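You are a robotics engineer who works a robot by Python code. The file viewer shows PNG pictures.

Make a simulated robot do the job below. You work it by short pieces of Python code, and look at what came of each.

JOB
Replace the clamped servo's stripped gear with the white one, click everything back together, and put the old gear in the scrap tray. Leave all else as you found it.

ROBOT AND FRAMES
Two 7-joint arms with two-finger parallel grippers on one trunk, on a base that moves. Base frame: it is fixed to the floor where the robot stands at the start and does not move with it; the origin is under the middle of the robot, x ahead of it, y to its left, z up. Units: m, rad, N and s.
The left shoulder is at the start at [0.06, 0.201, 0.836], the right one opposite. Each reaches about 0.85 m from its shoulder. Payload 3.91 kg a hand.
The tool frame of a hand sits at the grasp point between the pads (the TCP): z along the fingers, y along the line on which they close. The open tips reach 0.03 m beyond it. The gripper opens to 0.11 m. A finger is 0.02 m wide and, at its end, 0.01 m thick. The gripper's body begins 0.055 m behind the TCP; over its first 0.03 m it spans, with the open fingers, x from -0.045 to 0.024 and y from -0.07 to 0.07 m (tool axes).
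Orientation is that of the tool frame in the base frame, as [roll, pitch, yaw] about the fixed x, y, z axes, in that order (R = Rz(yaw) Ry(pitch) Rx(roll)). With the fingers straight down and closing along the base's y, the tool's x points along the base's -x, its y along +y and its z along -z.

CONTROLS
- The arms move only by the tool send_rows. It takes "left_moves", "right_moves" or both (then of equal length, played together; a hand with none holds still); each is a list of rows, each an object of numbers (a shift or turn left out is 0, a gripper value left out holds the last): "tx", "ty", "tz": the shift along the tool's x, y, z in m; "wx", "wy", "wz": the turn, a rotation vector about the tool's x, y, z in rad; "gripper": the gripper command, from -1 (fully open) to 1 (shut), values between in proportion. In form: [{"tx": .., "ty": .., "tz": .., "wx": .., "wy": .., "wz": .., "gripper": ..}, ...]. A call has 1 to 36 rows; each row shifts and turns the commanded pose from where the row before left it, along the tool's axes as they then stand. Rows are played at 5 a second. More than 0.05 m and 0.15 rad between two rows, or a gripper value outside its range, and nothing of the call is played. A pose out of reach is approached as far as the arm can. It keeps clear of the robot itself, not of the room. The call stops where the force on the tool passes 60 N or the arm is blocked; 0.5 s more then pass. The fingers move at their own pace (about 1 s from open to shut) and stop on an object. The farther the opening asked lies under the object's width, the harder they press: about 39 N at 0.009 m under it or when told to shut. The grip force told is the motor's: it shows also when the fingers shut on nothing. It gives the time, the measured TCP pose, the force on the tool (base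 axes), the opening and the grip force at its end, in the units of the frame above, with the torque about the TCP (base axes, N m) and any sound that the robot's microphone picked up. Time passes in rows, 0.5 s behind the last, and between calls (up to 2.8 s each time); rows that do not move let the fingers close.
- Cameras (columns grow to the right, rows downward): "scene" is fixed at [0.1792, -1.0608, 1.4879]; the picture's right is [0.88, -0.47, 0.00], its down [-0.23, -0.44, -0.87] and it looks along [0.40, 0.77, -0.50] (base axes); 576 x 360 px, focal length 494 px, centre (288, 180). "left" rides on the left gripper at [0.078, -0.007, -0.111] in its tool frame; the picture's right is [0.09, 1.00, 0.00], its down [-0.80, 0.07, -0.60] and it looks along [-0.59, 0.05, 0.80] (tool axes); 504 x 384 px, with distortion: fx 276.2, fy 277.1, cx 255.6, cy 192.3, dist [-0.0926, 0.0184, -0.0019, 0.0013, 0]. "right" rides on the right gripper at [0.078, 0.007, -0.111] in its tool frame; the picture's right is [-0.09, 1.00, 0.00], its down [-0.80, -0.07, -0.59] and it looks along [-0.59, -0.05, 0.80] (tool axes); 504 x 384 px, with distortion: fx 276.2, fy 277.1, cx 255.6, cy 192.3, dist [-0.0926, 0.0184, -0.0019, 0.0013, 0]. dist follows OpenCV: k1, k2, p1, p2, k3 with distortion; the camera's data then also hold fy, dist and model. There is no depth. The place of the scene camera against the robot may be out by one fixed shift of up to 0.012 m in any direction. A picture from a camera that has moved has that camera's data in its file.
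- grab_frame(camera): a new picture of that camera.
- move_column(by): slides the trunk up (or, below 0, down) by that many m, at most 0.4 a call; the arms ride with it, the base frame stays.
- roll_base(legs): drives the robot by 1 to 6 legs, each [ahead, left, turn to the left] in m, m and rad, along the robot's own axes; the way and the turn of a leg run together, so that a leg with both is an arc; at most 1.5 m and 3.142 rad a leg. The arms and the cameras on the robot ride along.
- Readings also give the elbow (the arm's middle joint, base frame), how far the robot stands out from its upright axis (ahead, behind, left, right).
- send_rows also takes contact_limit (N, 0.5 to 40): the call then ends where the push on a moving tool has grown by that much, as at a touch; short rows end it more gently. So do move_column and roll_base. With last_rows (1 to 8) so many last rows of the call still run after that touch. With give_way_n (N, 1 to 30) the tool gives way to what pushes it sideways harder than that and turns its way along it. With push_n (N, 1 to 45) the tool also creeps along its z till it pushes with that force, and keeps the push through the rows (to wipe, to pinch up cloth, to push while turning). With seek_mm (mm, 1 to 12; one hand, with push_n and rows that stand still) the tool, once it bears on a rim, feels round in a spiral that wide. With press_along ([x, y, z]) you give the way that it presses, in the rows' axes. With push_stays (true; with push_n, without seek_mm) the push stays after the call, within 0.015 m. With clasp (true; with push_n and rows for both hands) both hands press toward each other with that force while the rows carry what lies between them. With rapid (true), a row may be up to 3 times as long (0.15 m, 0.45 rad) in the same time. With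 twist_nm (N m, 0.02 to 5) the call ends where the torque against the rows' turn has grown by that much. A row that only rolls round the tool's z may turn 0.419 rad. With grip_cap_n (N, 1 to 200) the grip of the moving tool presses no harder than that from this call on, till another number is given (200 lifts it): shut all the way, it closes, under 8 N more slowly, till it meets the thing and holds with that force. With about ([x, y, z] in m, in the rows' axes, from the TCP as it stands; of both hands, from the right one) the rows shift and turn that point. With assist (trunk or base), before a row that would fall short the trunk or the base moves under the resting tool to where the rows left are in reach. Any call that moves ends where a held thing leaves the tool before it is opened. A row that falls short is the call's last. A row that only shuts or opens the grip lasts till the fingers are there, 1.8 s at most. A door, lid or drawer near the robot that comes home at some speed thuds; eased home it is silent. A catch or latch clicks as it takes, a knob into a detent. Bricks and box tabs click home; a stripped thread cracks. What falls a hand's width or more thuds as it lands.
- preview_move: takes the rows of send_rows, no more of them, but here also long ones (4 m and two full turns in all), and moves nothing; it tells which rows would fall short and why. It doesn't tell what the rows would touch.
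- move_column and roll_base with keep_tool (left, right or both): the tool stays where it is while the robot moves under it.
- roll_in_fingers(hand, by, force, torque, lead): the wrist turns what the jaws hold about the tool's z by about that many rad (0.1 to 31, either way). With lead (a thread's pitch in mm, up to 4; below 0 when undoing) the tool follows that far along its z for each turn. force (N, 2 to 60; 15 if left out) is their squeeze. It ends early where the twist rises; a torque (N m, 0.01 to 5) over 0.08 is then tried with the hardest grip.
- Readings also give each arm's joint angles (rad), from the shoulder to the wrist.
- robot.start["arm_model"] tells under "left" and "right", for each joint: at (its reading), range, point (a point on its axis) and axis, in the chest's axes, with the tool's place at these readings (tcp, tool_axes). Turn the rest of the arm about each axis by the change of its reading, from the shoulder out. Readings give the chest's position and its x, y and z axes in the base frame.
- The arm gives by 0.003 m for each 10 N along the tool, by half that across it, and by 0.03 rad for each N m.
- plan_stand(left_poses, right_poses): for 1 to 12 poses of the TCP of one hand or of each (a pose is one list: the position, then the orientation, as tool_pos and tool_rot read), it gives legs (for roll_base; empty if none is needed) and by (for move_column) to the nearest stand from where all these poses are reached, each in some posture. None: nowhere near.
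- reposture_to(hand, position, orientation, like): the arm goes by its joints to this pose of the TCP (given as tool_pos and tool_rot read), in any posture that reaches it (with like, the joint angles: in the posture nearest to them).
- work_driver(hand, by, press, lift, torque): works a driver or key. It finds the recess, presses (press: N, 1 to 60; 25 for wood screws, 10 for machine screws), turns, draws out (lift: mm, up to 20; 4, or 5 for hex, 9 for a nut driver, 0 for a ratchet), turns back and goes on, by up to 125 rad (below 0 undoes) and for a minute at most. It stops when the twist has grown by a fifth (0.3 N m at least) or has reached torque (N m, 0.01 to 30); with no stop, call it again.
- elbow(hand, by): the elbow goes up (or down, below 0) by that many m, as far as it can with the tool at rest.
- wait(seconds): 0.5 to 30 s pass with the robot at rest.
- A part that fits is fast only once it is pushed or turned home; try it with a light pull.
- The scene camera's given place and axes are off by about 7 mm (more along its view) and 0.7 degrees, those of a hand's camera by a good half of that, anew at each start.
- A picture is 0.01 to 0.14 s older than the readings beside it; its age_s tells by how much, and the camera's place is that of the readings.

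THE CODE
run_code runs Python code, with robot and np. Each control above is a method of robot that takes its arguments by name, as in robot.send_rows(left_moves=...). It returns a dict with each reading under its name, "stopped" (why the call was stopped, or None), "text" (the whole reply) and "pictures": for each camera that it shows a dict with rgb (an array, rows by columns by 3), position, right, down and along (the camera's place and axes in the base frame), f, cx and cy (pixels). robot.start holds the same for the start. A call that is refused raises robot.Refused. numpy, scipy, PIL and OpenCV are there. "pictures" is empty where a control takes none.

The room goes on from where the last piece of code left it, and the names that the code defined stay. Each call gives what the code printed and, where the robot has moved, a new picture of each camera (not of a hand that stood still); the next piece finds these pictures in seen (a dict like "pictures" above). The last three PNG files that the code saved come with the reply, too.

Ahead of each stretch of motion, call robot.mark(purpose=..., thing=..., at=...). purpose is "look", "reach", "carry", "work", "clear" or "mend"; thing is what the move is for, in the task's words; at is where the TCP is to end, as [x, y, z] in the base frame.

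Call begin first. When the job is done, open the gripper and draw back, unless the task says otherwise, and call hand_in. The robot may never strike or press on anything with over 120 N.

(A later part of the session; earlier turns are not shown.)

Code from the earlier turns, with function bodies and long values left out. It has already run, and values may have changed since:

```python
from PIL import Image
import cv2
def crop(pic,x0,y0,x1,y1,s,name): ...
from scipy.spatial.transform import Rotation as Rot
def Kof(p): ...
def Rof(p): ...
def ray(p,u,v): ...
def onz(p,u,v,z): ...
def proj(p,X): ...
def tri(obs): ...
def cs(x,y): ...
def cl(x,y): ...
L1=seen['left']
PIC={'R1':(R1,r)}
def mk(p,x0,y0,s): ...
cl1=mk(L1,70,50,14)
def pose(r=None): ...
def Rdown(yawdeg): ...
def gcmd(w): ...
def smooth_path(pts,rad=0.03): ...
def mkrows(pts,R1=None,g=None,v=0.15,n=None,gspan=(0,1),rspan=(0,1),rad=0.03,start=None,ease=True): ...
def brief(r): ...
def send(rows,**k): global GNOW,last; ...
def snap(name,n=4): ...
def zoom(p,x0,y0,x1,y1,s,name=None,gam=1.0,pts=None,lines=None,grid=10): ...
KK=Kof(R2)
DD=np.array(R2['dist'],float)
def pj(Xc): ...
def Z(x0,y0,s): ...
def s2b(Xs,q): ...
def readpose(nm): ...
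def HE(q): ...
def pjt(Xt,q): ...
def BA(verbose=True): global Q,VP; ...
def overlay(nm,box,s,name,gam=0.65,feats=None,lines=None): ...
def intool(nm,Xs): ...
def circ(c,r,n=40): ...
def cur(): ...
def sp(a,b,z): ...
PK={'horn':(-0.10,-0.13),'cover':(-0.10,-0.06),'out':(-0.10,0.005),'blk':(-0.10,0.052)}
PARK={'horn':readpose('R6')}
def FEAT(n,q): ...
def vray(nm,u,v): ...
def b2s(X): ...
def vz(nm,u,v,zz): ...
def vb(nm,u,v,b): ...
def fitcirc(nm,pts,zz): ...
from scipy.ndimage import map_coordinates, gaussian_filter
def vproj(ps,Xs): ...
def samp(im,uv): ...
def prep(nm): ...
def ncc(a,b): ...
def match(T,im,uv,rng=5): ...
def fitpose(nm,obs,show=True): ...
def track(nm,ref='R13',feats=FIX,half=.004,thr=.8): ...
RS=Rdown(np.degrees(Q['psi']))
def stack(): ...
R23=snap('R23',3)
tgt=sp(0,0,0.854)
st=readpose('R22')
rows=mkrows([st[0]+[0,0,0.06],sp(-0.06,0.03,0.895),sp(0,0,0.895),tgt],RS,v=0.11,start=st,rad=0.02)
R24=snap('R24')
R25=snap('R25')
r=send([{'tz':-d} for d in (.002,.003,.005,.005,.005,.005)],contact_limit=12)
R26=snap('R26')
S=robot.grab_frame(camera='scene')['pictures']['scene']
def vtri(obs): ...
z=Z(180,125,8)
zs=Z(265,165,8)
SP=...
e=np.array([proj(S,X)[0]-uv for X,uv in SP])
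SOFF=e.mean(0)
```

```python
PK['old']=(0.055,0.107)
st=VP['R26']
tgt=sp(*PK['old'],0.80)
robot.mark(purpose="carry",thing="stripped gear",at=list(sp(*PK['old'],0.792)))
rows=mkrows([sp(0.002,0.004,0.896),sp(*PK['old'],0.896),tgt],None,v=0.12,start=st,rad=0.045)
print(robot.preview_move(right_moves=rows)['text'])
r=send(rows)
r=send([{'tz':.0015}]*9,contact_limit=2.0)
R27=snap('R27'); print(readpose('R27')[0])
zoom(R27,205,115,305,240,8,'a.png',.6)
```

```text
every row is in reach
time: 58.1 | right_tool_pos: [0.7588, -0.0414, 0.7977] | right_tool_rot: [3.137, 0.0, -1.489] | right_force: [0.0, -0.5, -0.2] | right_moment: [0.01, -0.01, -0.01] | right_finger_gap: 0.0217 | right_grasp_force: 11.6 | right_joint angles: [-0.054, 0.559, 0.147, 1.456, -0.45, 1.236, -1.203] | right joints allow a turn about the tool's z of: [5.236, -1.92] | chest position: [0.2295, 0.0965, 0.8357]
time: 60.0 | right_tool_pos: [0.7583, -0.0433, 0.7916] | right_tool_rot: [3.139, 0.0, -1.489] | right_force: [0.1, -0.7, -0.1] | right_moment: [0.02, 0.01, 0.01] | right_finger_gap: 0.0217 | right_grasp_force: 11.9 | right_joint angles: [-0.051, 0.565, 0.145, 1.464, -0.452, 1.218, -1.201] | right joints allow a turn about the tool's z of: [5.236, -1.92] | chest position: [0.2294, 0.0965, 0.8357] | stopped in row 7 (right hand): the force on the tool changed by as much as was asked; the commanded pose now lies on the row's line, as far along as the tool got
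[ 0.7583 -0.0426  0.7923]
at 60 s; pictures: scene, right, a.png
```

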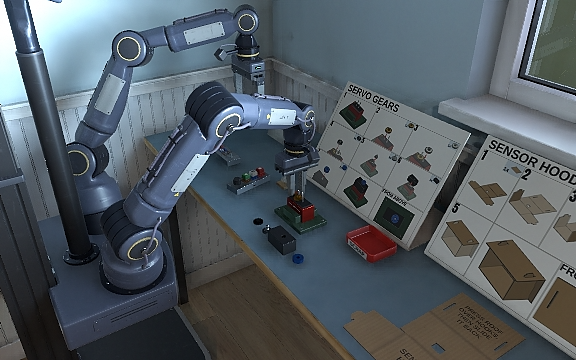

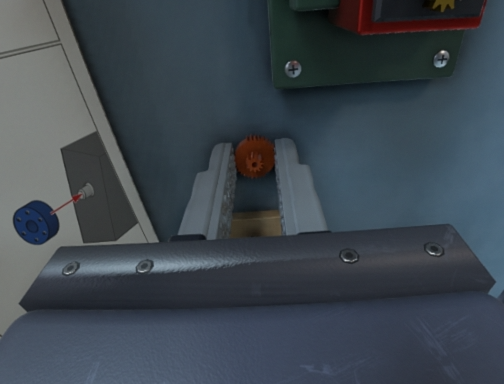

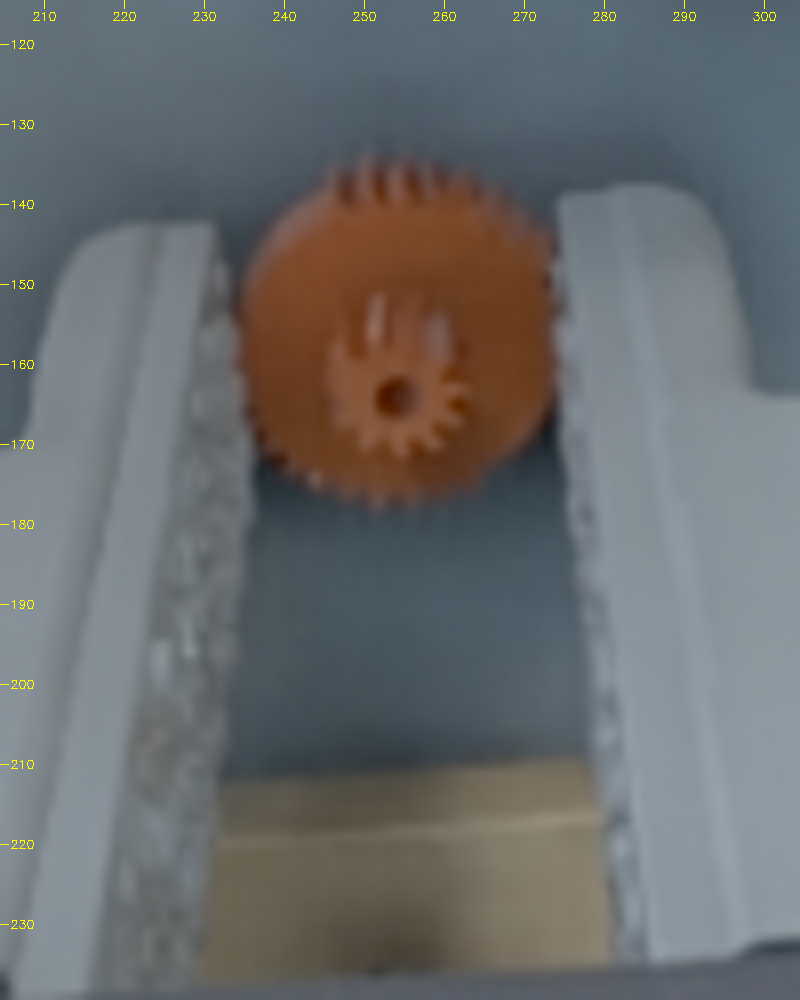

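```python
PARK['old']=readpose('R27')
robot.mark(purpose="clear",thing="stripped gear",at=list(PARK['old'][0]))
r=send([{'gripper':gcmd(0.036)}])
R28=snap('R28',2)
tgt=sp(0.0595,0.166,0.826)
robot.mark(purpose="reach",thing="white gear",at=list(sp(0.0595,0.166,0.807)))
st=readpose('R27')
rows=mkrows([st[0]+[0,0,0.048],sp(0.0595,0.166,0.84),tgt],RS,v=0.09,start=st,rad=0.025)
r=send(rows);print(tgt)
R29=snap('R29'); print(b2s(readpose('R29')[0]))
zoom(R29,205,95,305,190,10,'a.png',.8)
zoom(robot.grab_frame(camera='left')['pictures']['left'],20,30,160,140,7,'b.png',.8)
```

```text
time: 60.8 | right_tool_pos: [0.7592, -0.0429, 0.7925] | right_tool_rot: [3.137, 0.002, -1.489] | right_force: [-0.1, -0.2, -0.5] | right_mean force: [-0.26, 0.06, 0.19] | right_moment: [0.0, 0.0, -0.02] | right_finger_gap: 0.0359 | right_grasp_force: 0.1 | right_joint angles: [-0.051, 0.567, 0.145, 1.459, -0.452, 1.222, -1.203] | right joints allow a turn about the tool's z of: [5.236, -1.92] | chest position: [0.2294, 0.0965, 0.8357]
time: 62.5 | right_tool_pos: [0.7591, 0.0173, 0.8268] | right_tool_rot: [-3.14, -0.004, -1.482] | right_force: [0.4, 0.3, -0.5] | right_moment: [0.0, 0.0, 0.01] | right_finger_gap: 0.0359 | right_grasp_force: 0.0 | right_joint angles: [-0.178, 0.607, 0.173, 1.358, -0.447, 1.326, -1.096] | right joints allow a turn about the tool's z of: [5.061, -2.094] | chest position: [0.2295, 0.0966, 0.8357]
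[0.7582 0.0172 0.826 ]
[0.0603 0.1662 0.8268]
at 63 s; pictures: scene, right, a.png, b.png
```

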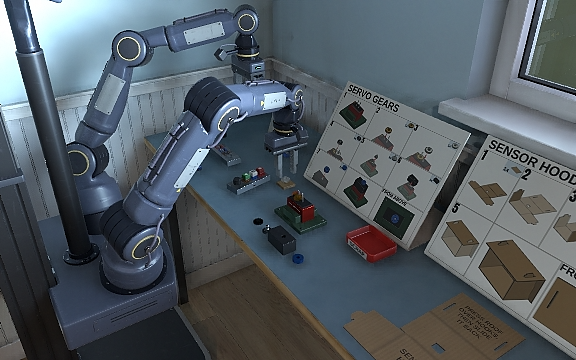

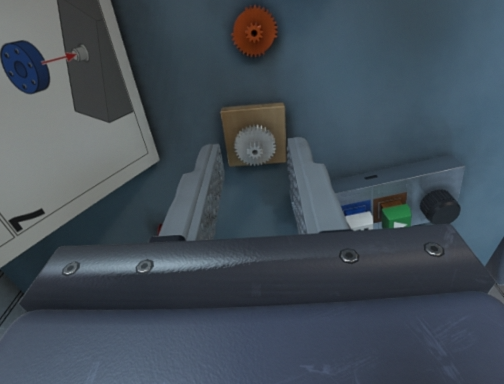

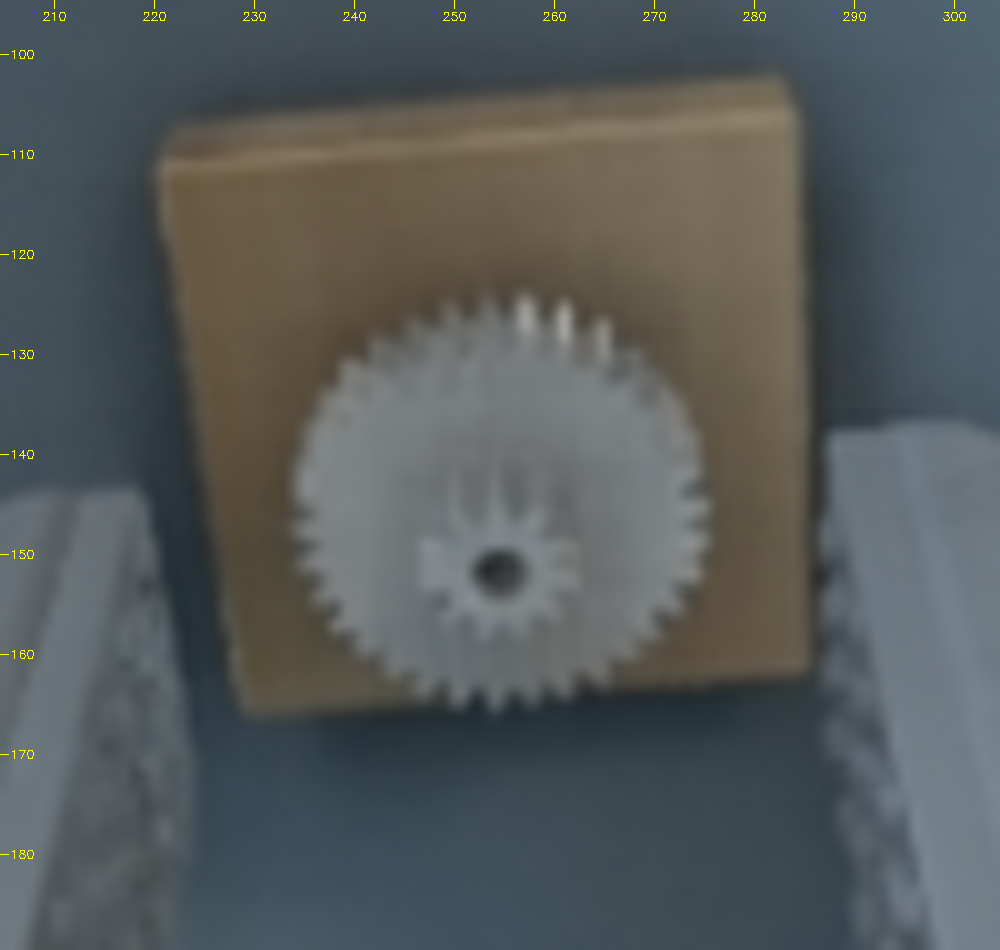

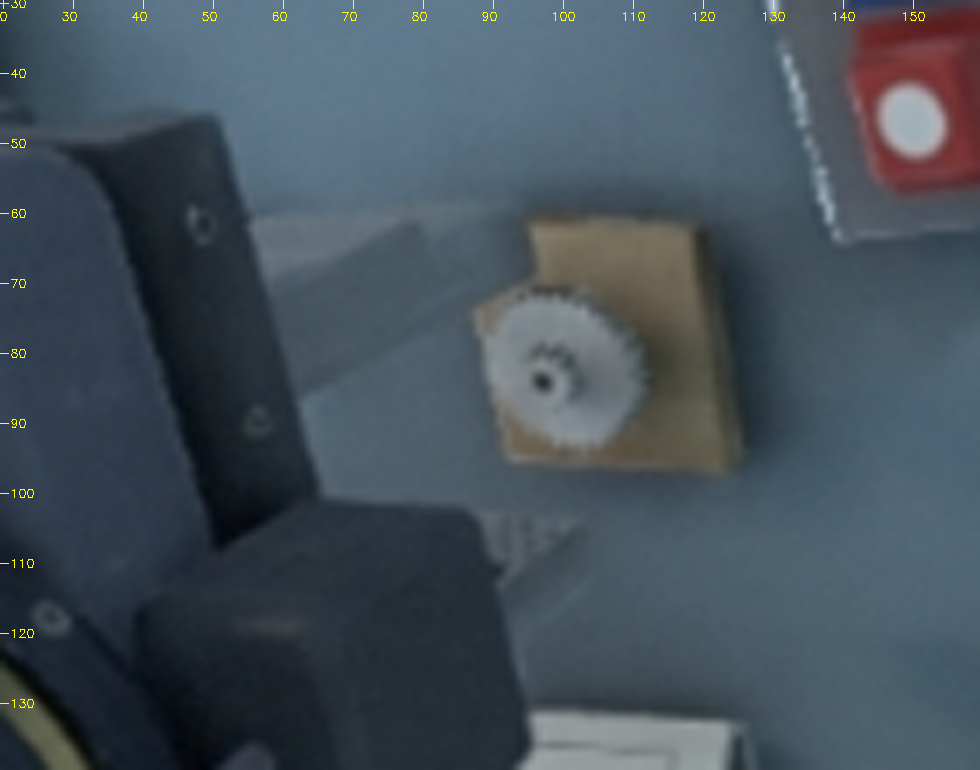

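```python
z=Z(205,95,10)
for zz in (.773,.775):
    c=np.array([vz('R29',*z(*p),zz) for p in [(155,168),(801,112),(810,670),(240,720)]]);print(zz,c[:,:2].ravel(),c.mean(0))
    print(' hole',vb('R29',*z(500,571),c.mean(0)[1]))
tips=[z(*p) for p in [(711,503),(712,538),(707,574),(697,608),(680,638),(607,686),(571,702),(535,710),(496,715),(457,711),(419,699),(329,634),(310,604),(296,568),(290,531),(290,495)]]
for zz in (.781,.783,.785,.787): print(zz,fitcirc('R29',tips,zz)[:2],vz('R29',*z(500,571),zz+.0055))
def rect(nm,c,half=.015,n=450,gam=.6):
    g=np.linspace(-half,half,n);A,B=np.meshgrid(-g,g)
    Xs=np.c_[A.ravel()+c[0],B.ravel()+c[1],np.full(n*n,c[2])]
    uv=vproj(VP.get(nm) or readpose(nm),Xs).astype(np.float32).reshape(n,n,2)
    im=cv2.remap(PIC[nm][0]['fl'].astype(np.float32),uv[...,0],uv[...,1],cv2.INTER_CUBIC)
    im=np.clip(im,0,255)**gam;im=(im-im.min())/(np.percentile(im,99)-im.min())*255
    im=np.clip(im,0,255).astype(np.uint8).copy()
    cv2.line(im,(n//2,0),(n//2,n),(0,255,0),1);cv2.line(im,(0,n//2),(n,n//2),(0,255,0),1);return im
def held(nm,ref,Xs): # servo-frame point as held at ref -> where it is in view nm
    a=VP[ref];b=VP.get(nm) or readpose(nm)
    return b2s(b[0]+b[1].apply(a[1].inv().apply(s2b(Xs,Q)[0]-a[0])))
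cw=vz('R29',*z(500,571),.7895)
co=vz('R26',*Z(205,85,9)(444,714),held('R26','R25',[0,0,.837])[2]);print(co,held('R26','R25',[0,0,.837]))
cb=vz('R21',*Z(205,85,10)(495,809),held('R21','R20',[0,Q['pb'],.8425])[2]);print(cb,held('R21','R20',[0,Q['pb'],.8425]))
d=np.array([0,0,.0055])
Image.fromarray(np.vstack([np.hstack([rect('R29',cw),rect('R26',co)]),np.hstack([rect('R29',cw-d),rect('R24',[0,0,.8315])])])).save('a.png')
```

```text
0.773 [0.08   0.1482 0.0404 0.148  0.0408 0.1869 0.0803 0.1876] [0.0604 0.1677 0.773 ]
 hole [0.0603 0.1677 0.792 ]
0.775 [0.0797 0.1475 0.0405 0.1474 0.0409 0.1857 0.0799 0.1864] [0.0603 0.1667 0.775 ]
 hole [0.0602 0.1667 0.7937]
0.781 (array([ 60.4803, 170.5477]), np.float64(13.414176159399913)) [0.0606 0.1705 0.7865]
0.783 (array([ 60.3808, 169.5372]), np.float64(13.243347563797926)) [0.0605 0.1695 0.7885]
0.785 (array([ 60.2814, 168.5268]), np.float64(13.072518968197317)) [0.0604 0.1684 0.7905]
0.787 (array([ 60.182 , 167.5163]), np.float64(12.901690372596665)) [0.0603 0.1674 0.7925]
[-0.0008  0.0001  0.8618] [-0.0007 -0.0001  0.8618]
[0.0002 0.0165 0.8607] [-0.0001  0.0156  0.8607]
at 63 s; pictures: a.png
```

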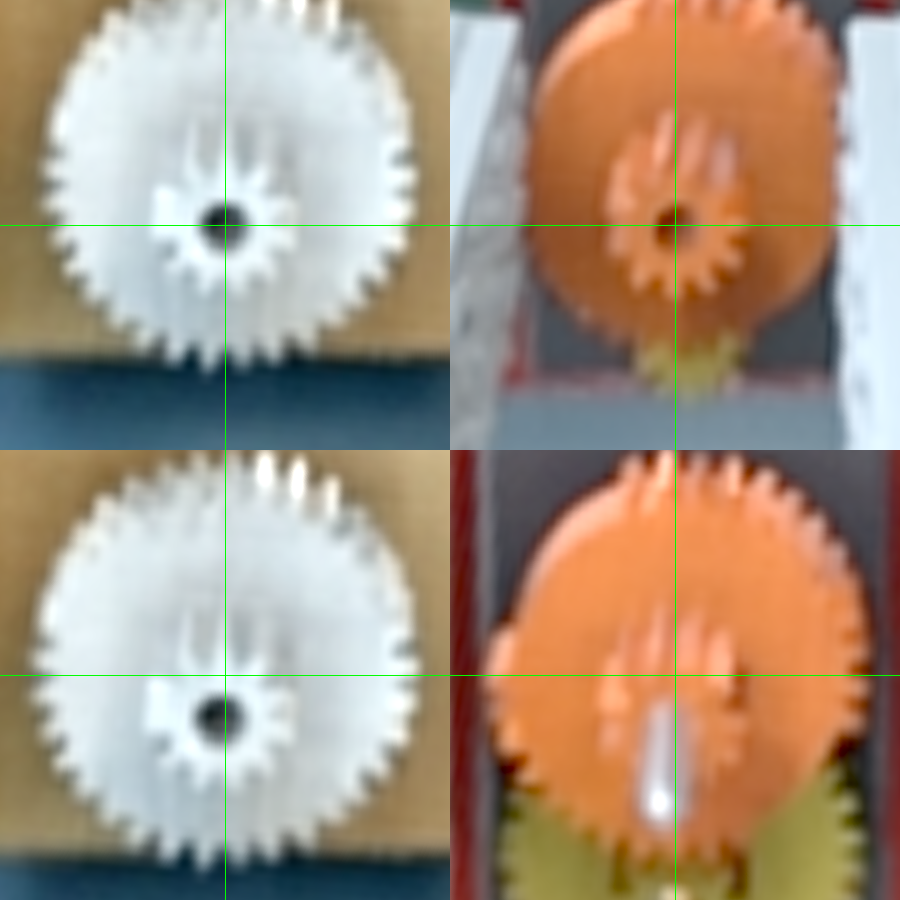

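```python
z=Z(205,95,10)
for zz in (.773,.774,.775):
    c=np.array([vz('R29',*z(*p),zz) for p in [(155,168),(801,112),(810,670),(240,720)]])
    cL=np.array([b2s(onz(*cl1(*p),zz)) for p in [(310,640),(213,158),(692,176),(758,668)]])
    sh=(c-cL).mean(0);Lx=dict(L1);Lx['position']=L1['position']+Rot.from_euler('z',Q['psi']).apply(sh)
    print(zz,((c-cL)[:,:2]*1000).round(1).ravel(),vtri([('R29',*z(500,571)),(Lx,*cl1(386,481)[1:])]))
print(vtri([('R29',*z(155,168)),('R2',*Z(180,125,8)(195,646)),('R1',342.5,193)]))
print(vz('R27',*Z(205,115,8)(400,830),.773),vz('R29',*z(480,140),.773),vz('R27',*Z(205,115,8)(400,830),.775),vz('R29',*z(480,140),.775))
```

```text
0.773 [-4.1 -2.1 -4.5 -2.8 -3.2 -3.7 -3.5 -2.2] (array([0.7589, 0.0189, 0.792 ]), array([0.0603, 0.1677, 0.792 ]), [0.0, 0.0])
0.774 [-3.9 -3.1 -4.2 -3.7 -2.9 -4.7 -3.3 -3.2] (array([0.7589, 0.0185, 0.7929]), array([0.0603, 0.1672, 0.7929]), [0.0, 0.0])
0.775 [-3.7 -4.  -3.9 -4.6 -2.6 -5.7 -3.2 -4.3] (array([0.7589, 0.018 , 0.7938]), array([0.0602, 0.1667, 0.7938]), [0.0, 0.0])
(array([0.7793, 0.0004, 0.7728]), array([0.0791, 0.1474, 0.7728]), [1.2, 1.3, 0.7])
[0.058  0.1464 0.773 ] [0.0599 0.1482 0.773 ] [0.0578 0.1446 0.775 ] [0.0599 0.1475 0.775 ]
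at 63 s; pictures: none, as the robot has not moved
```

```python
tgt=sp(0.0604,0.168,0.808)
r=send(mkrows([tgt],None,n=4,start=readpose('R29')))
R30=snap('R30'); print(b2s(readpose('R30')[0]),(RS.inv()*readpose('R30')[1]).as_rotvec())
zoom(R30,210,110,300,190,12,'a.png',.8)
zoom(R23,210,110,300,190,12,'b.png',.5)
zoom(robot.grab_frame(camera='left')['pictures']['left'],50,45,140,125,10,'c.png',.8)
```

```text
time: 63.8 | right_tool_pos: [0.7575, 0.0195, 0.8065] | right_tool_rot: [3.141, -0.004, -1.482] | right_force: [-0.3, -1.1, 0.3] | right_moment: [0.01, -0.01, -0.01] | right_finger_gap: 0.0359 | right_grasp_force: 0.0 | right_joint angles: [-0.173, 0.627, 0.168, 1.391, -0.454, 1.276, -1.084] | right joints allow a turn about the tool's z of: [5.061, -2.094] | chest position: [0.2294, 0.0966, 0.8357]
[0.059  0.1684 0.8077] [-0.0008  0.0039 -0.0029]
at 64 s; pictures: scene, right, a.png, b.png, c.png
```

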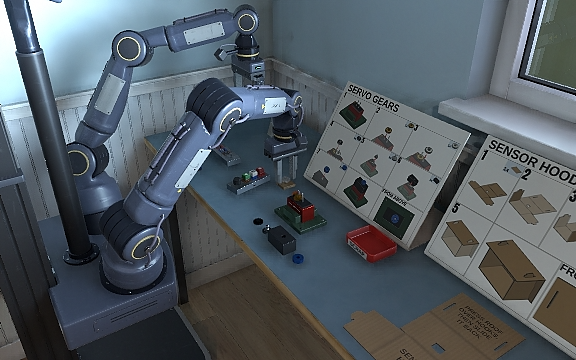

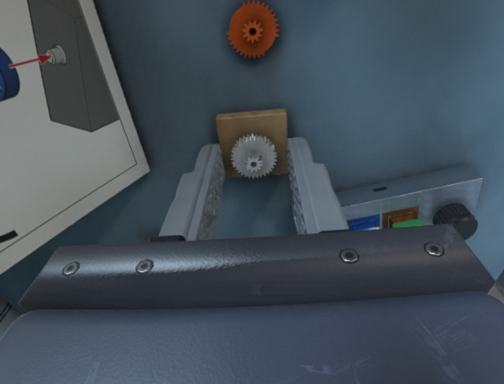

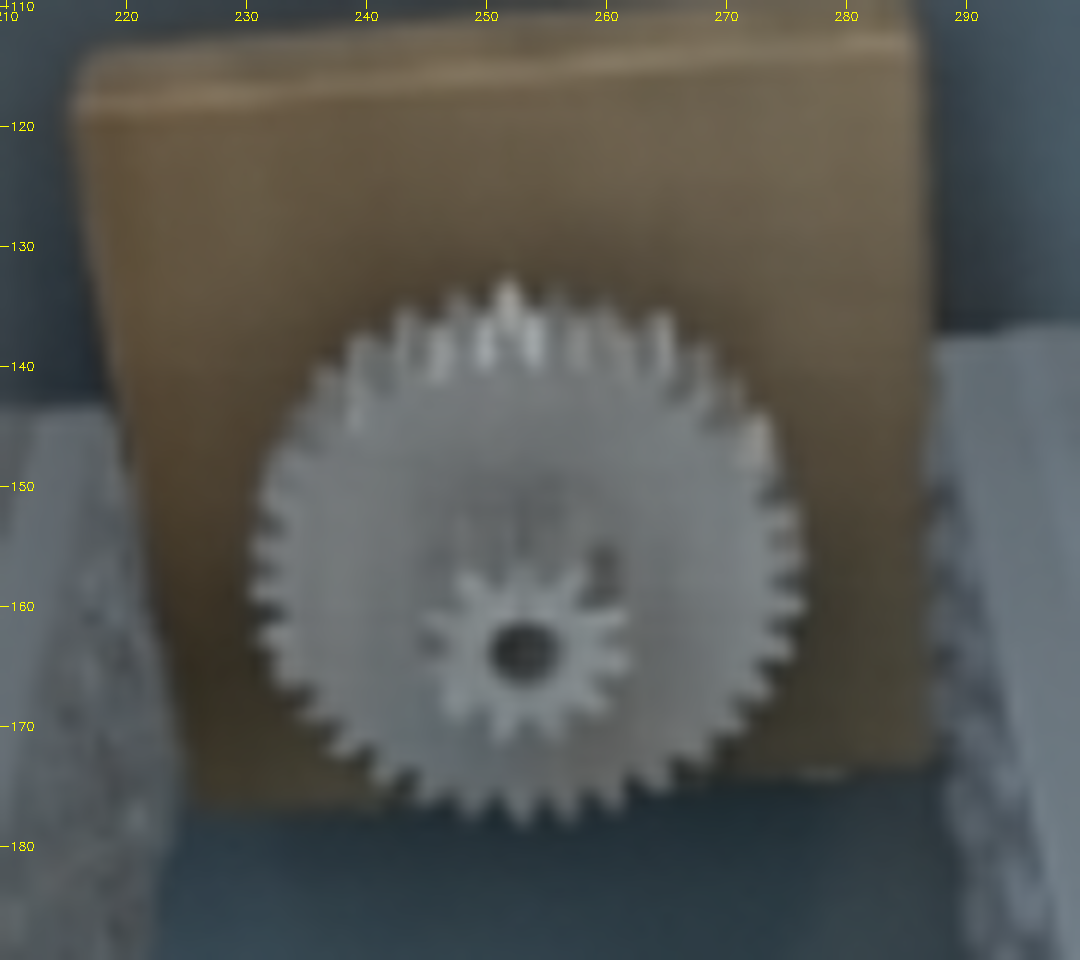

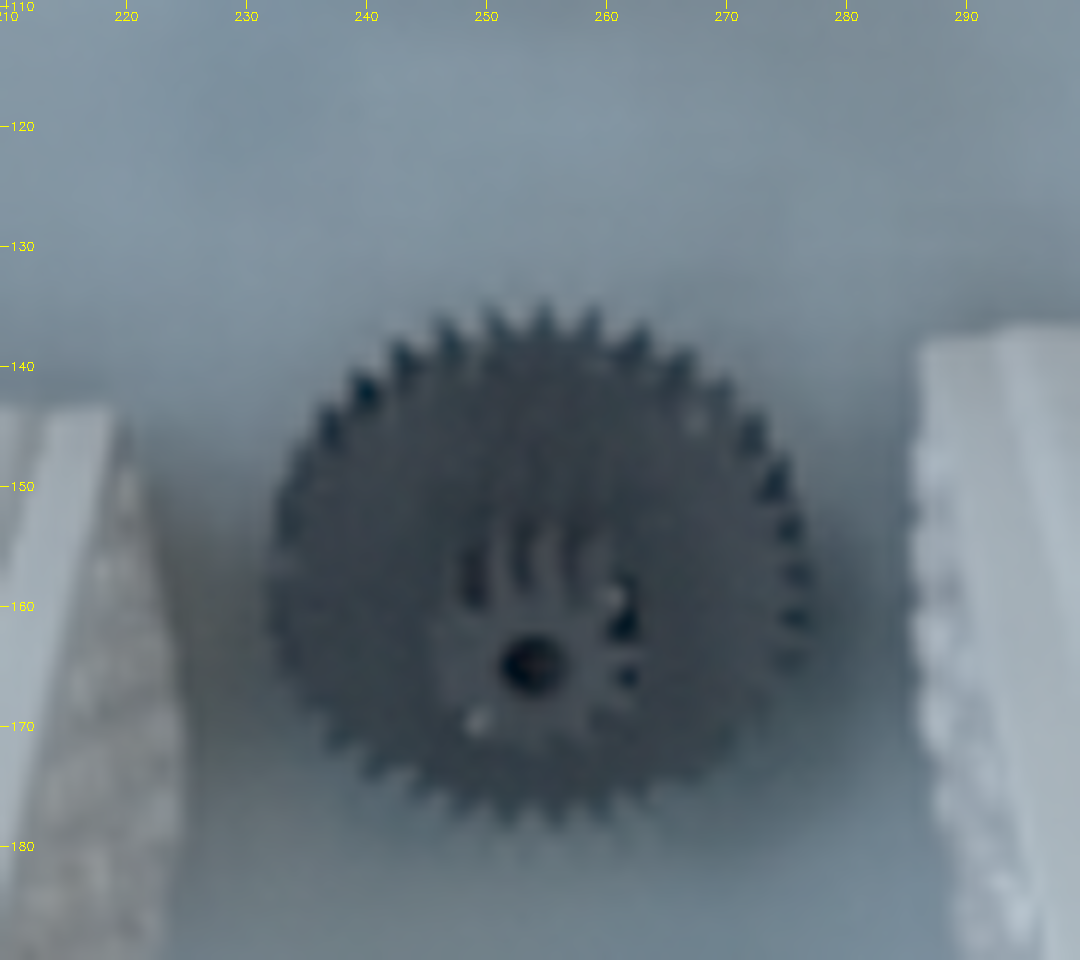

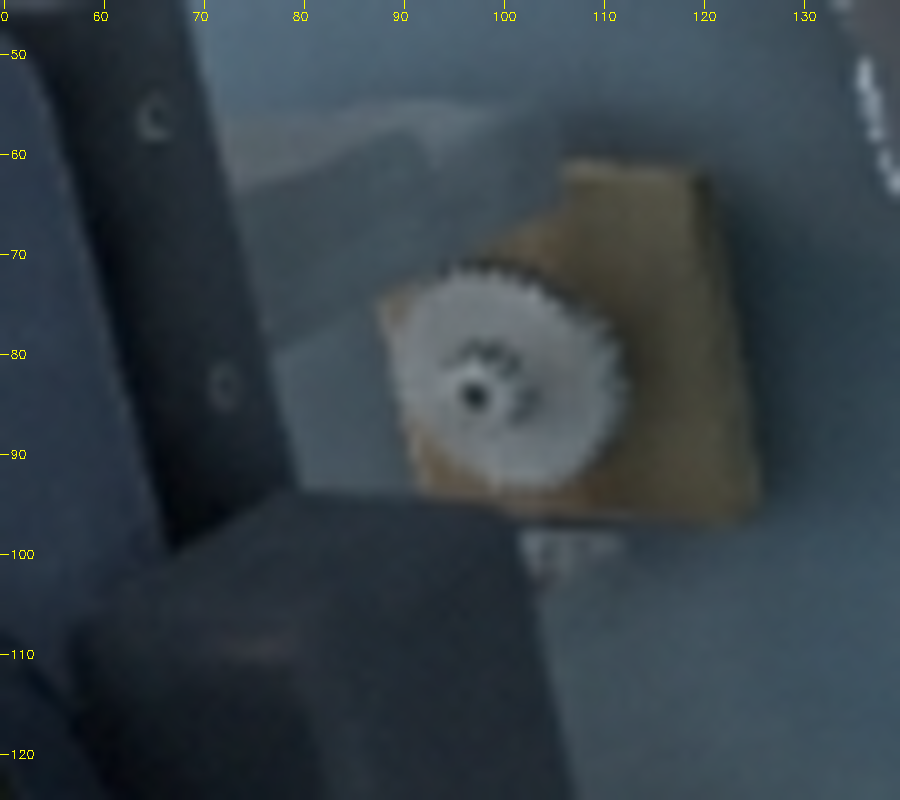

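```python
r=send([{'ty':-.0004,'gripper':gcmd(0.031)},{'gripper':1.0},{}],grip_cap_n=18)
R31=snap('R31'); print(b2s(readpose('R31')[0]))
assert np.linalg.norm(r['right_mean force'])<4 and 0.019<r['right_finger_gap']<0.026
robot.mark(purpose="carry",thing="white gear",at=list(sp(0,0,0.854)))
r=send([{'tz':-d} for d in (.002,.003,.005,.005,.005)],contact_limit=12)
R32=snap('R32'); print(b2s(readpose('R32')[0]))
zoom(R31,210,110,300,190,10,'a.png',.8)
zoom(R32,210,100,300,190,12,'b.png',.8)
zoom(robot.grab_frame(camera='left')['pictures']['left'],50,45,140,125,10,'c.png',.8)
```

```text
time: 65.2 | right_tool_pos: [0.7586, 0.0199, 0.8086] | right_tool_rot: [-3.14, -0.006, -1.482] | right_force: [0.3, 0.5, -0.4] | right_mean force: [0.06, 0.18, -0.02] | right_moment: [0.0, 0.01, 0.0] | right_finger_gap: 0.0218 | right_grasp_force: 14.7 | right_joint angles: [-0.175, 0.628, 0.166, 1.388, -0.456, 1.278, -1.084] | right joints allow a turn about the tool's z of: [5.061, -2.094] | chest position: [0.2295, 0.0966, 0.8357]
[0.0598 0.169  0.8078]
time: 66.7 | right_tool_pos: [0.7587, 0.0207, 0.8268] | right_tool_rot: [3.141, -0.006, -1.482] | right_force: [0.0, 0.0, 1.2] | right_moment: [0.01, -0.02, -0.02] | right_finger_gap: 0.0217 | right_grasp_force: 19.2 | right_joint angles: [-0.185, 0.613, 0.173, 1.351, -0.447, 1.332, -1.093] | right joints allow a turn about the tool's z of: [5.061, -2.094] | chest position: [0.2294, 0.0966, 0.8357]
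[0.06   0.1698 0.8273]
at 67 s; pictures: scene, right, a.png, b.png, c.png
```

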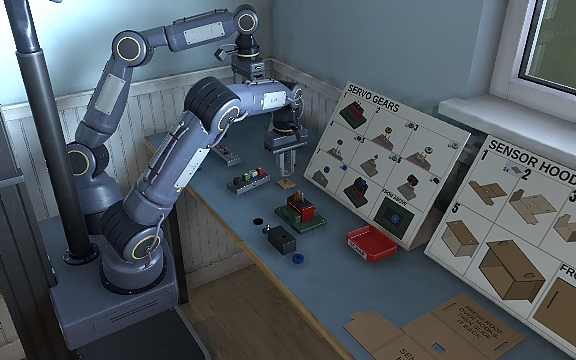

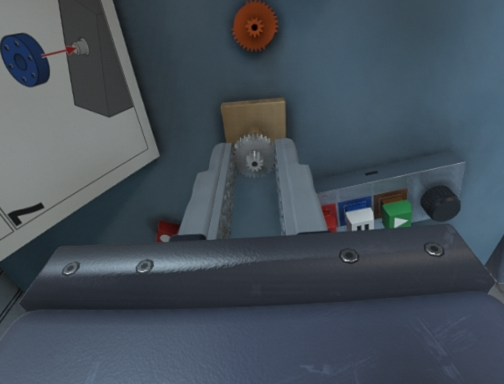

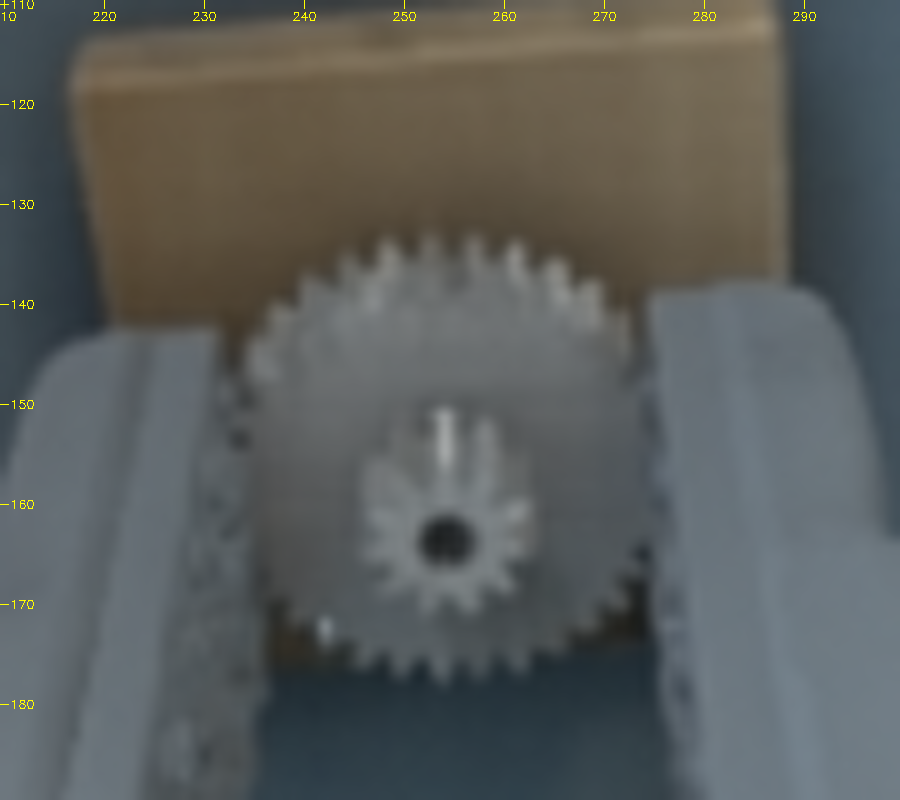

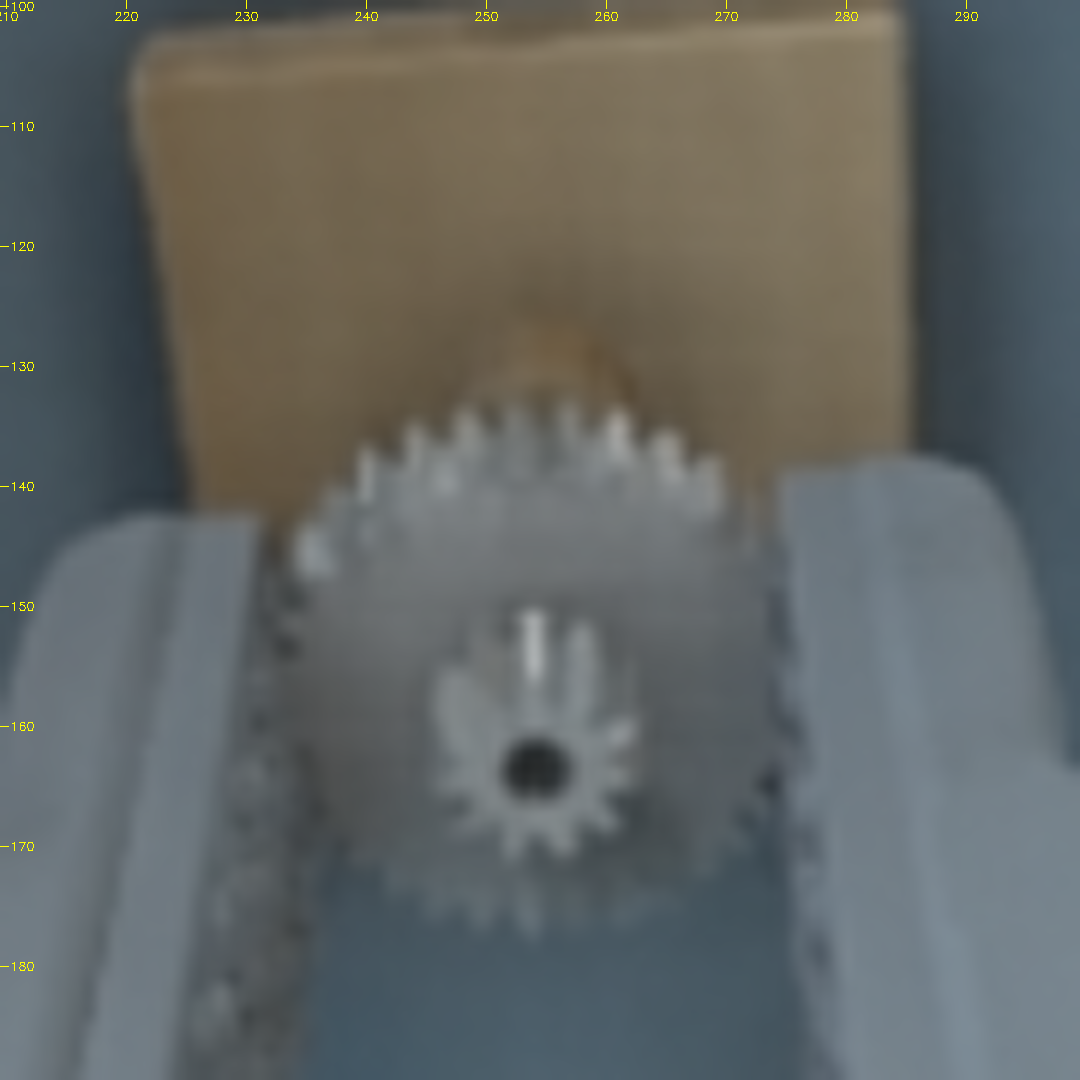

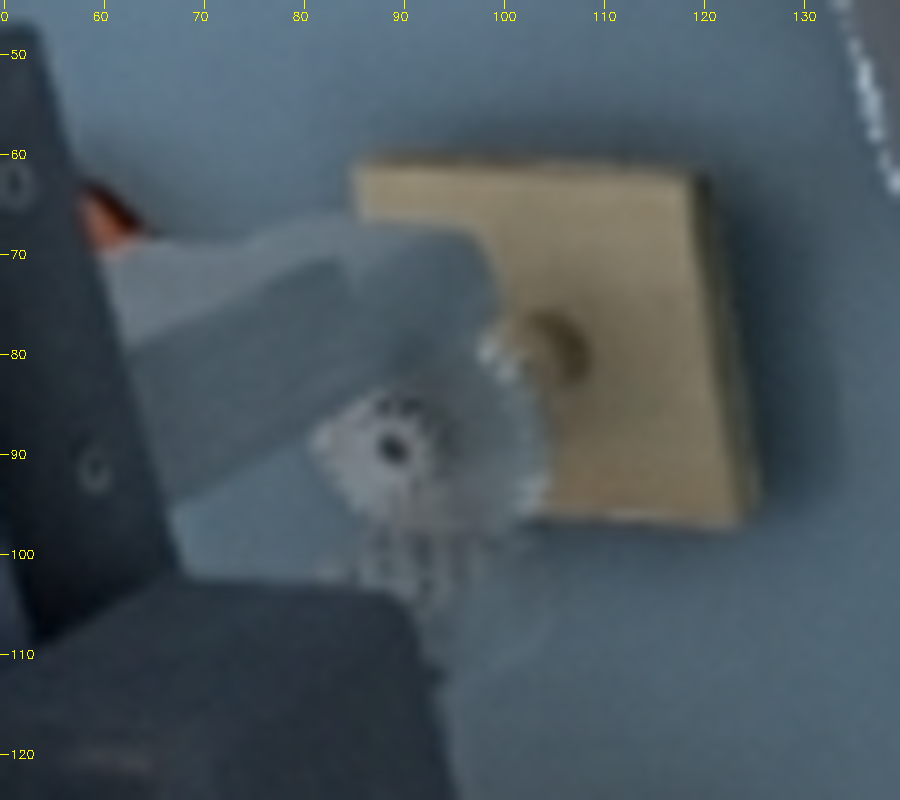

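```python
def tpt(u,v,zt): # pixel -> tool coordinates at tool depth zt
    h,Rh=HE(Q);x=cv2.undistortPointsIter(np.array([[[u,v]]],float),KK,DD,None,None,(3,50,1e-9))[0,0]
    d=Rh.apply([x[0],x[1],1.]);return h+d*(zt-h[2])/d[2]
def blob(nm,u,v,rad=4,sign=-1):
    g=PIC[nm][0]['fl'].mean(2)
    for it in range(6):
        U,V=np.meshgrid(np.arange(-rad,rad+.01,.25),np.arange(-rad,rad+.01,.25));m=U*U+V*V<=rad*rad
        s=sign*map_coordinates(g,[V[m]+v,U[m]+u],order=3);lo,hi=np.percentile(s,20),s.max()
        w=np.clip((s-lo)/(hi-lo)-.35,0,.3);u+=(w*U[m]).sum()/w.sum();v+=(w*V[m]).sum()/w.sum()
    return u,v
print('orange',blob('R26',253.8,163.9),blob('R27',253.8,163.9),tpt(*blob('R27',253.8,163.9),.0178),intool('R25',[0,0,.837]))
print('black',blob('R21',254,165.5),tpt(*blob('R21',254,165.5),.0167),intool('R20',[0,.01575,.8425]))
hw=tpt(*blob('R32',254.1,163.6),.0174);print('white',blob('R32',254.1,163.6),hw)
st=readpose('R32')
bore=hw+[0,0,.0105]
tgt=sp(0,0,0.8505)-st[1].apply(bore)
rows=mkrows([st[0]+[0,-0.01,0.07],tgt+[0,0,0.02],tgt],None,v=0.12,start=st,rad=0.045)
r=send(rows);print(tgt)
R33=snap('R33'); track('R33','R26')
print('bore',b2s(VP['R33'][0]+VP['R33'][1].apply(bore))*1000,blob('R33',254.1,163.6))
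zoom(R33,205,85,305,195,9,'b.png',.7)
```

```text
orange (np.float64(253.570607415327), np.float64(164.0225264675052)) (np.float64(253.83192740568865), np.float64(164.1599375190072)) [-0.0001 -0.0001  0.0178] [[ 0.0003 -0.0001  0.0178]]
black (np.float64(253.84155050636747), np.float64(165.54806736961396)) [-0.0003 -0.0001  0.0167] [[0.0004 0.0003 0.0167]]
white (np.float64(254.18510043289265), np.float64(163.6179419313638)) [0.0005 0.0001 0.0174]
time: 69.3 | right_tool_pos: [0.7139, -0.1546, 0.8785] | right_tool_rot: [3.141, -0.006, -1.482] | right_force: [-0.4, 0.0, 0.4] | right_moment: [0.0, 0.0, 0.02] | right_finger_gap: 0.0217 | right_grasp_force: 19.5 | right_joint angles: [0.094, 0.283, 0.11, 1.48, -0.393, 1.4, -1.478] | right joints allow a turn about the tool's z of: [4.712, -1.571] | chest position: [0.2292, 0.0963, 0.8357]
[ 0.7131 -0.1526  0.8784]
{'s+-': 0.98, 's--': 0.97, 'b+-': 0.99, 'b--': 1.0, 'r+-': 0.98, 'r--': 0.99, 'k+-': 0.99, 'k--': 0.98}
R33 n 8 rms 0.11 corr [-0.1 -0.1 -0.2 -0.5  0.2  0.2] tcp(servo mm) [  0.72  -1.77 878.48] tip [  0.68  -1.9  852.18] rot err(tool mrad) [-1.4  4.6 -2.3]
bore [  0.5629  -2.3749 850.5821] (np.float64(254.03752402997375), np.float64(163.6272163159515))
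at 69 s; pictures: scene, right, b.png
```

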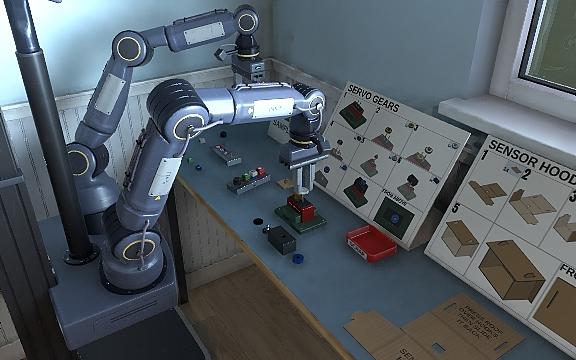

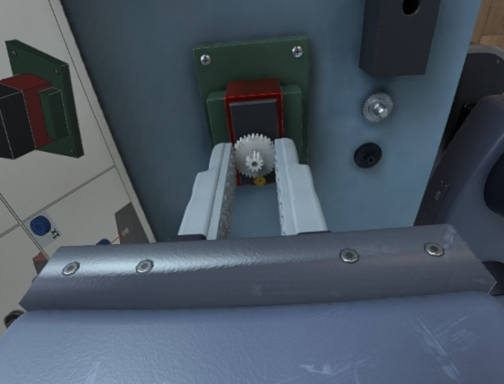

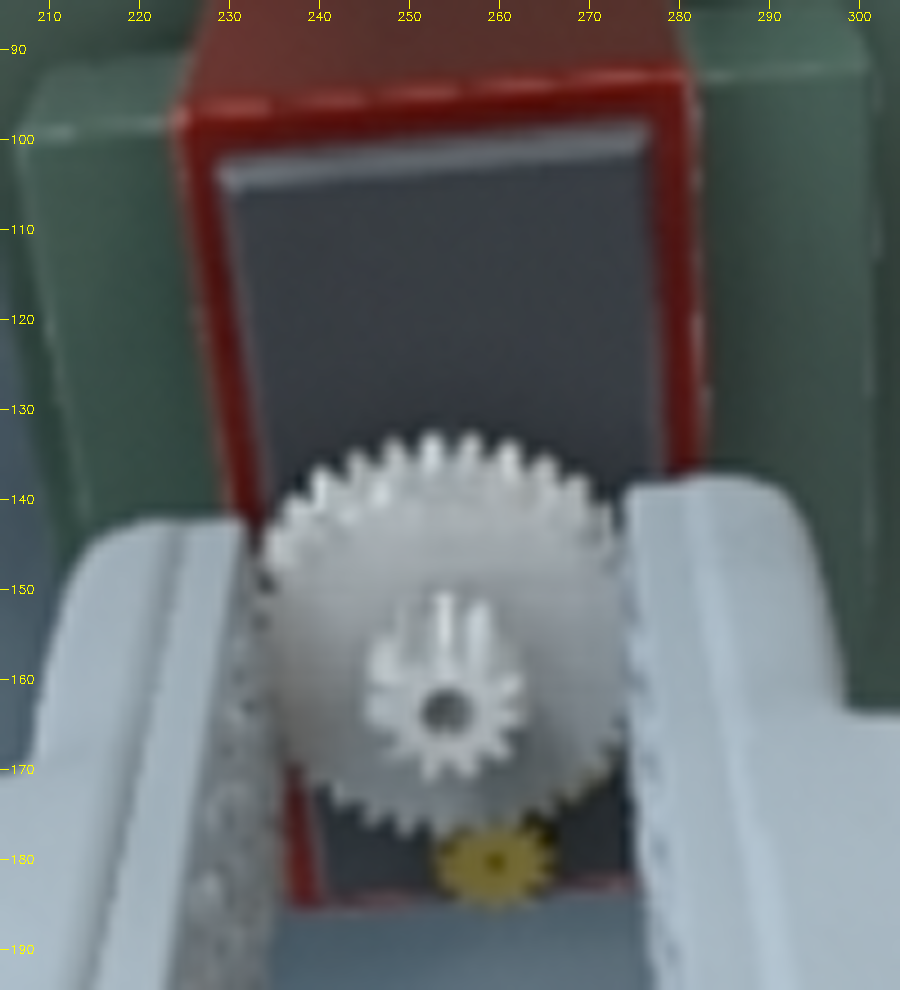

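```python
bore=np.array([.0007,.0001,.0282])
def where(nm,pt): return b2s(VP[nm][0]+VP[nm][1].apply(pt))
def step(nm,pt,goal):
    d=VP[nm][1].inv().apply(s2b(goal,Q)[0]-VP[nm][0])-pt; return dict(tx=float(d[0]),ty=float(d[1]),tz=float(d[2]))
s=step('R33',bore,[0,0,.848]);print(s)
r=send([{k:v/2 for k,v in s.items()}]*2)
R34=snap('R34'); track('R34','R26');print('bore',where('R34',bore)*1000)
```

```text
{'tx': -0.002617134384912204, 'ty': 0.0005704945357580429, 'tz': 0.0022718350338827333}
time: 70.1 | right_tool_pos: [0.7138, -0.1514, 0.8762] | right_tool_rot: [3.141, -0.006, -1.482] | right_force: [-0.2, -0.6, 0.8] | right_moment: [0.0, -0.01, -0.01] | right_finger_gap: 0.0217 | right_grasp_force: 18.7 | right_joint angles: [0.089, 0.283, 0.112, 1.489, -0.393, 1.393, -1.47] | right joints allow a turn about the tool's z of: [4.712, -1.571] | chest position: [0.2292, 0.0963, 0.8357]
{'s+-': 0.98, 's--': 0.97, 'b+-': 1.0, 'b--': 1.0, 'r+-': 0.98, 'r--': 0.99, 'k+-': 1.0, 'k--': 0.98}
R34 n 8 rms 0.06 corr [ 0.1 -0.3 -0.5  0.  -0.1  0. ] tcp(servo mm) [  0.16   1.49 876.14] tip [  0.1    1.36 849.84] rot err(tool mrad) [-2.2  4.8 -3.2]
bore [  0.0012   0.6554 847.9454]
at 70 s; pictures: scene, right
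```

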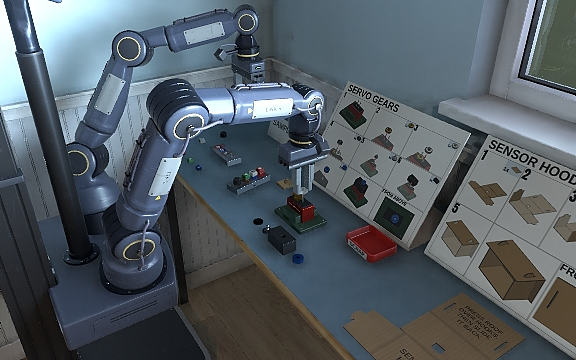

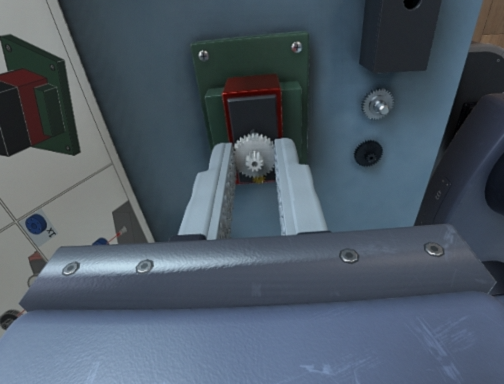

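```python
def down(nm,dz,n,first=(0,0)):
    Ri=VP[nm][1].inv();Rz=Rot.from_euler('z',Q['psi']);rows=[]
    for i in range(n):
        d=Ri.apply(Rz.apply([first[0]*(i==0),first[1]*(i==0),-dz*(0.4 if i==0 else 1)]));rows.append(dict(tx=float(d[0]),ty=float(d[1]),tz=float(d[2])))
    return rows
robot.mark(purpose="work",thing="white gear",at=list(sp(0,0,0.8547)))
r=send(down('R34',.0015,17,(0,-.0005)),contact_limit=3.5)
R35=snap('R35'); track('R35','R25');print('bore',where('R35',bore)*1000)
zoom(R35,205,100,305,210,9,'a.png',.7)
```

```text
time: 74.3 | right_tool_pos: [0.7142, -0.1526, 0.854] | right_tool_rot: [3.141, -0.006, -1.482] | right_force: [0.5, -0.1, 0.6] | right_moment: [0.02, 0.03, -0.02] | right_finger_gap: 0.0217 | right_grasp_force: 19.4 | right_joint angles: [0.105, 0.297, 0.105, 1.539, -0.398, 1.325, -1.466] | right joints allow a turn about the tool's z of: [4.712, -1.571] | chest position: [0.2292, 0.0963, 0.8357] | stopped in row 17 (right hand): the force on the tool changed by as much as was asked; the commanded pose now lies on the row's line, as far along as the tool got
{'s+-': 0.98, 's--': 0.97, 'b+-': 1.0, 'b--': 1.0, 'r+-': 0.99, 'r--': 0.98, 'k+-': 1.0, 'k--': 0.97}
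R35 n 8 rms 0.06 corr [-1.2  0.8  0.2  0.3  0.2 -0.4] tcp(servo mm) [  0.3    1.   853.87] tip [  0.26   0.87 827.57] rot err(tool mrad) [-1.3  4.7 -2.4]
bore [  0.1634   0.1644 825.6758]
at 74 s; pictures: scene, right, a.png
```

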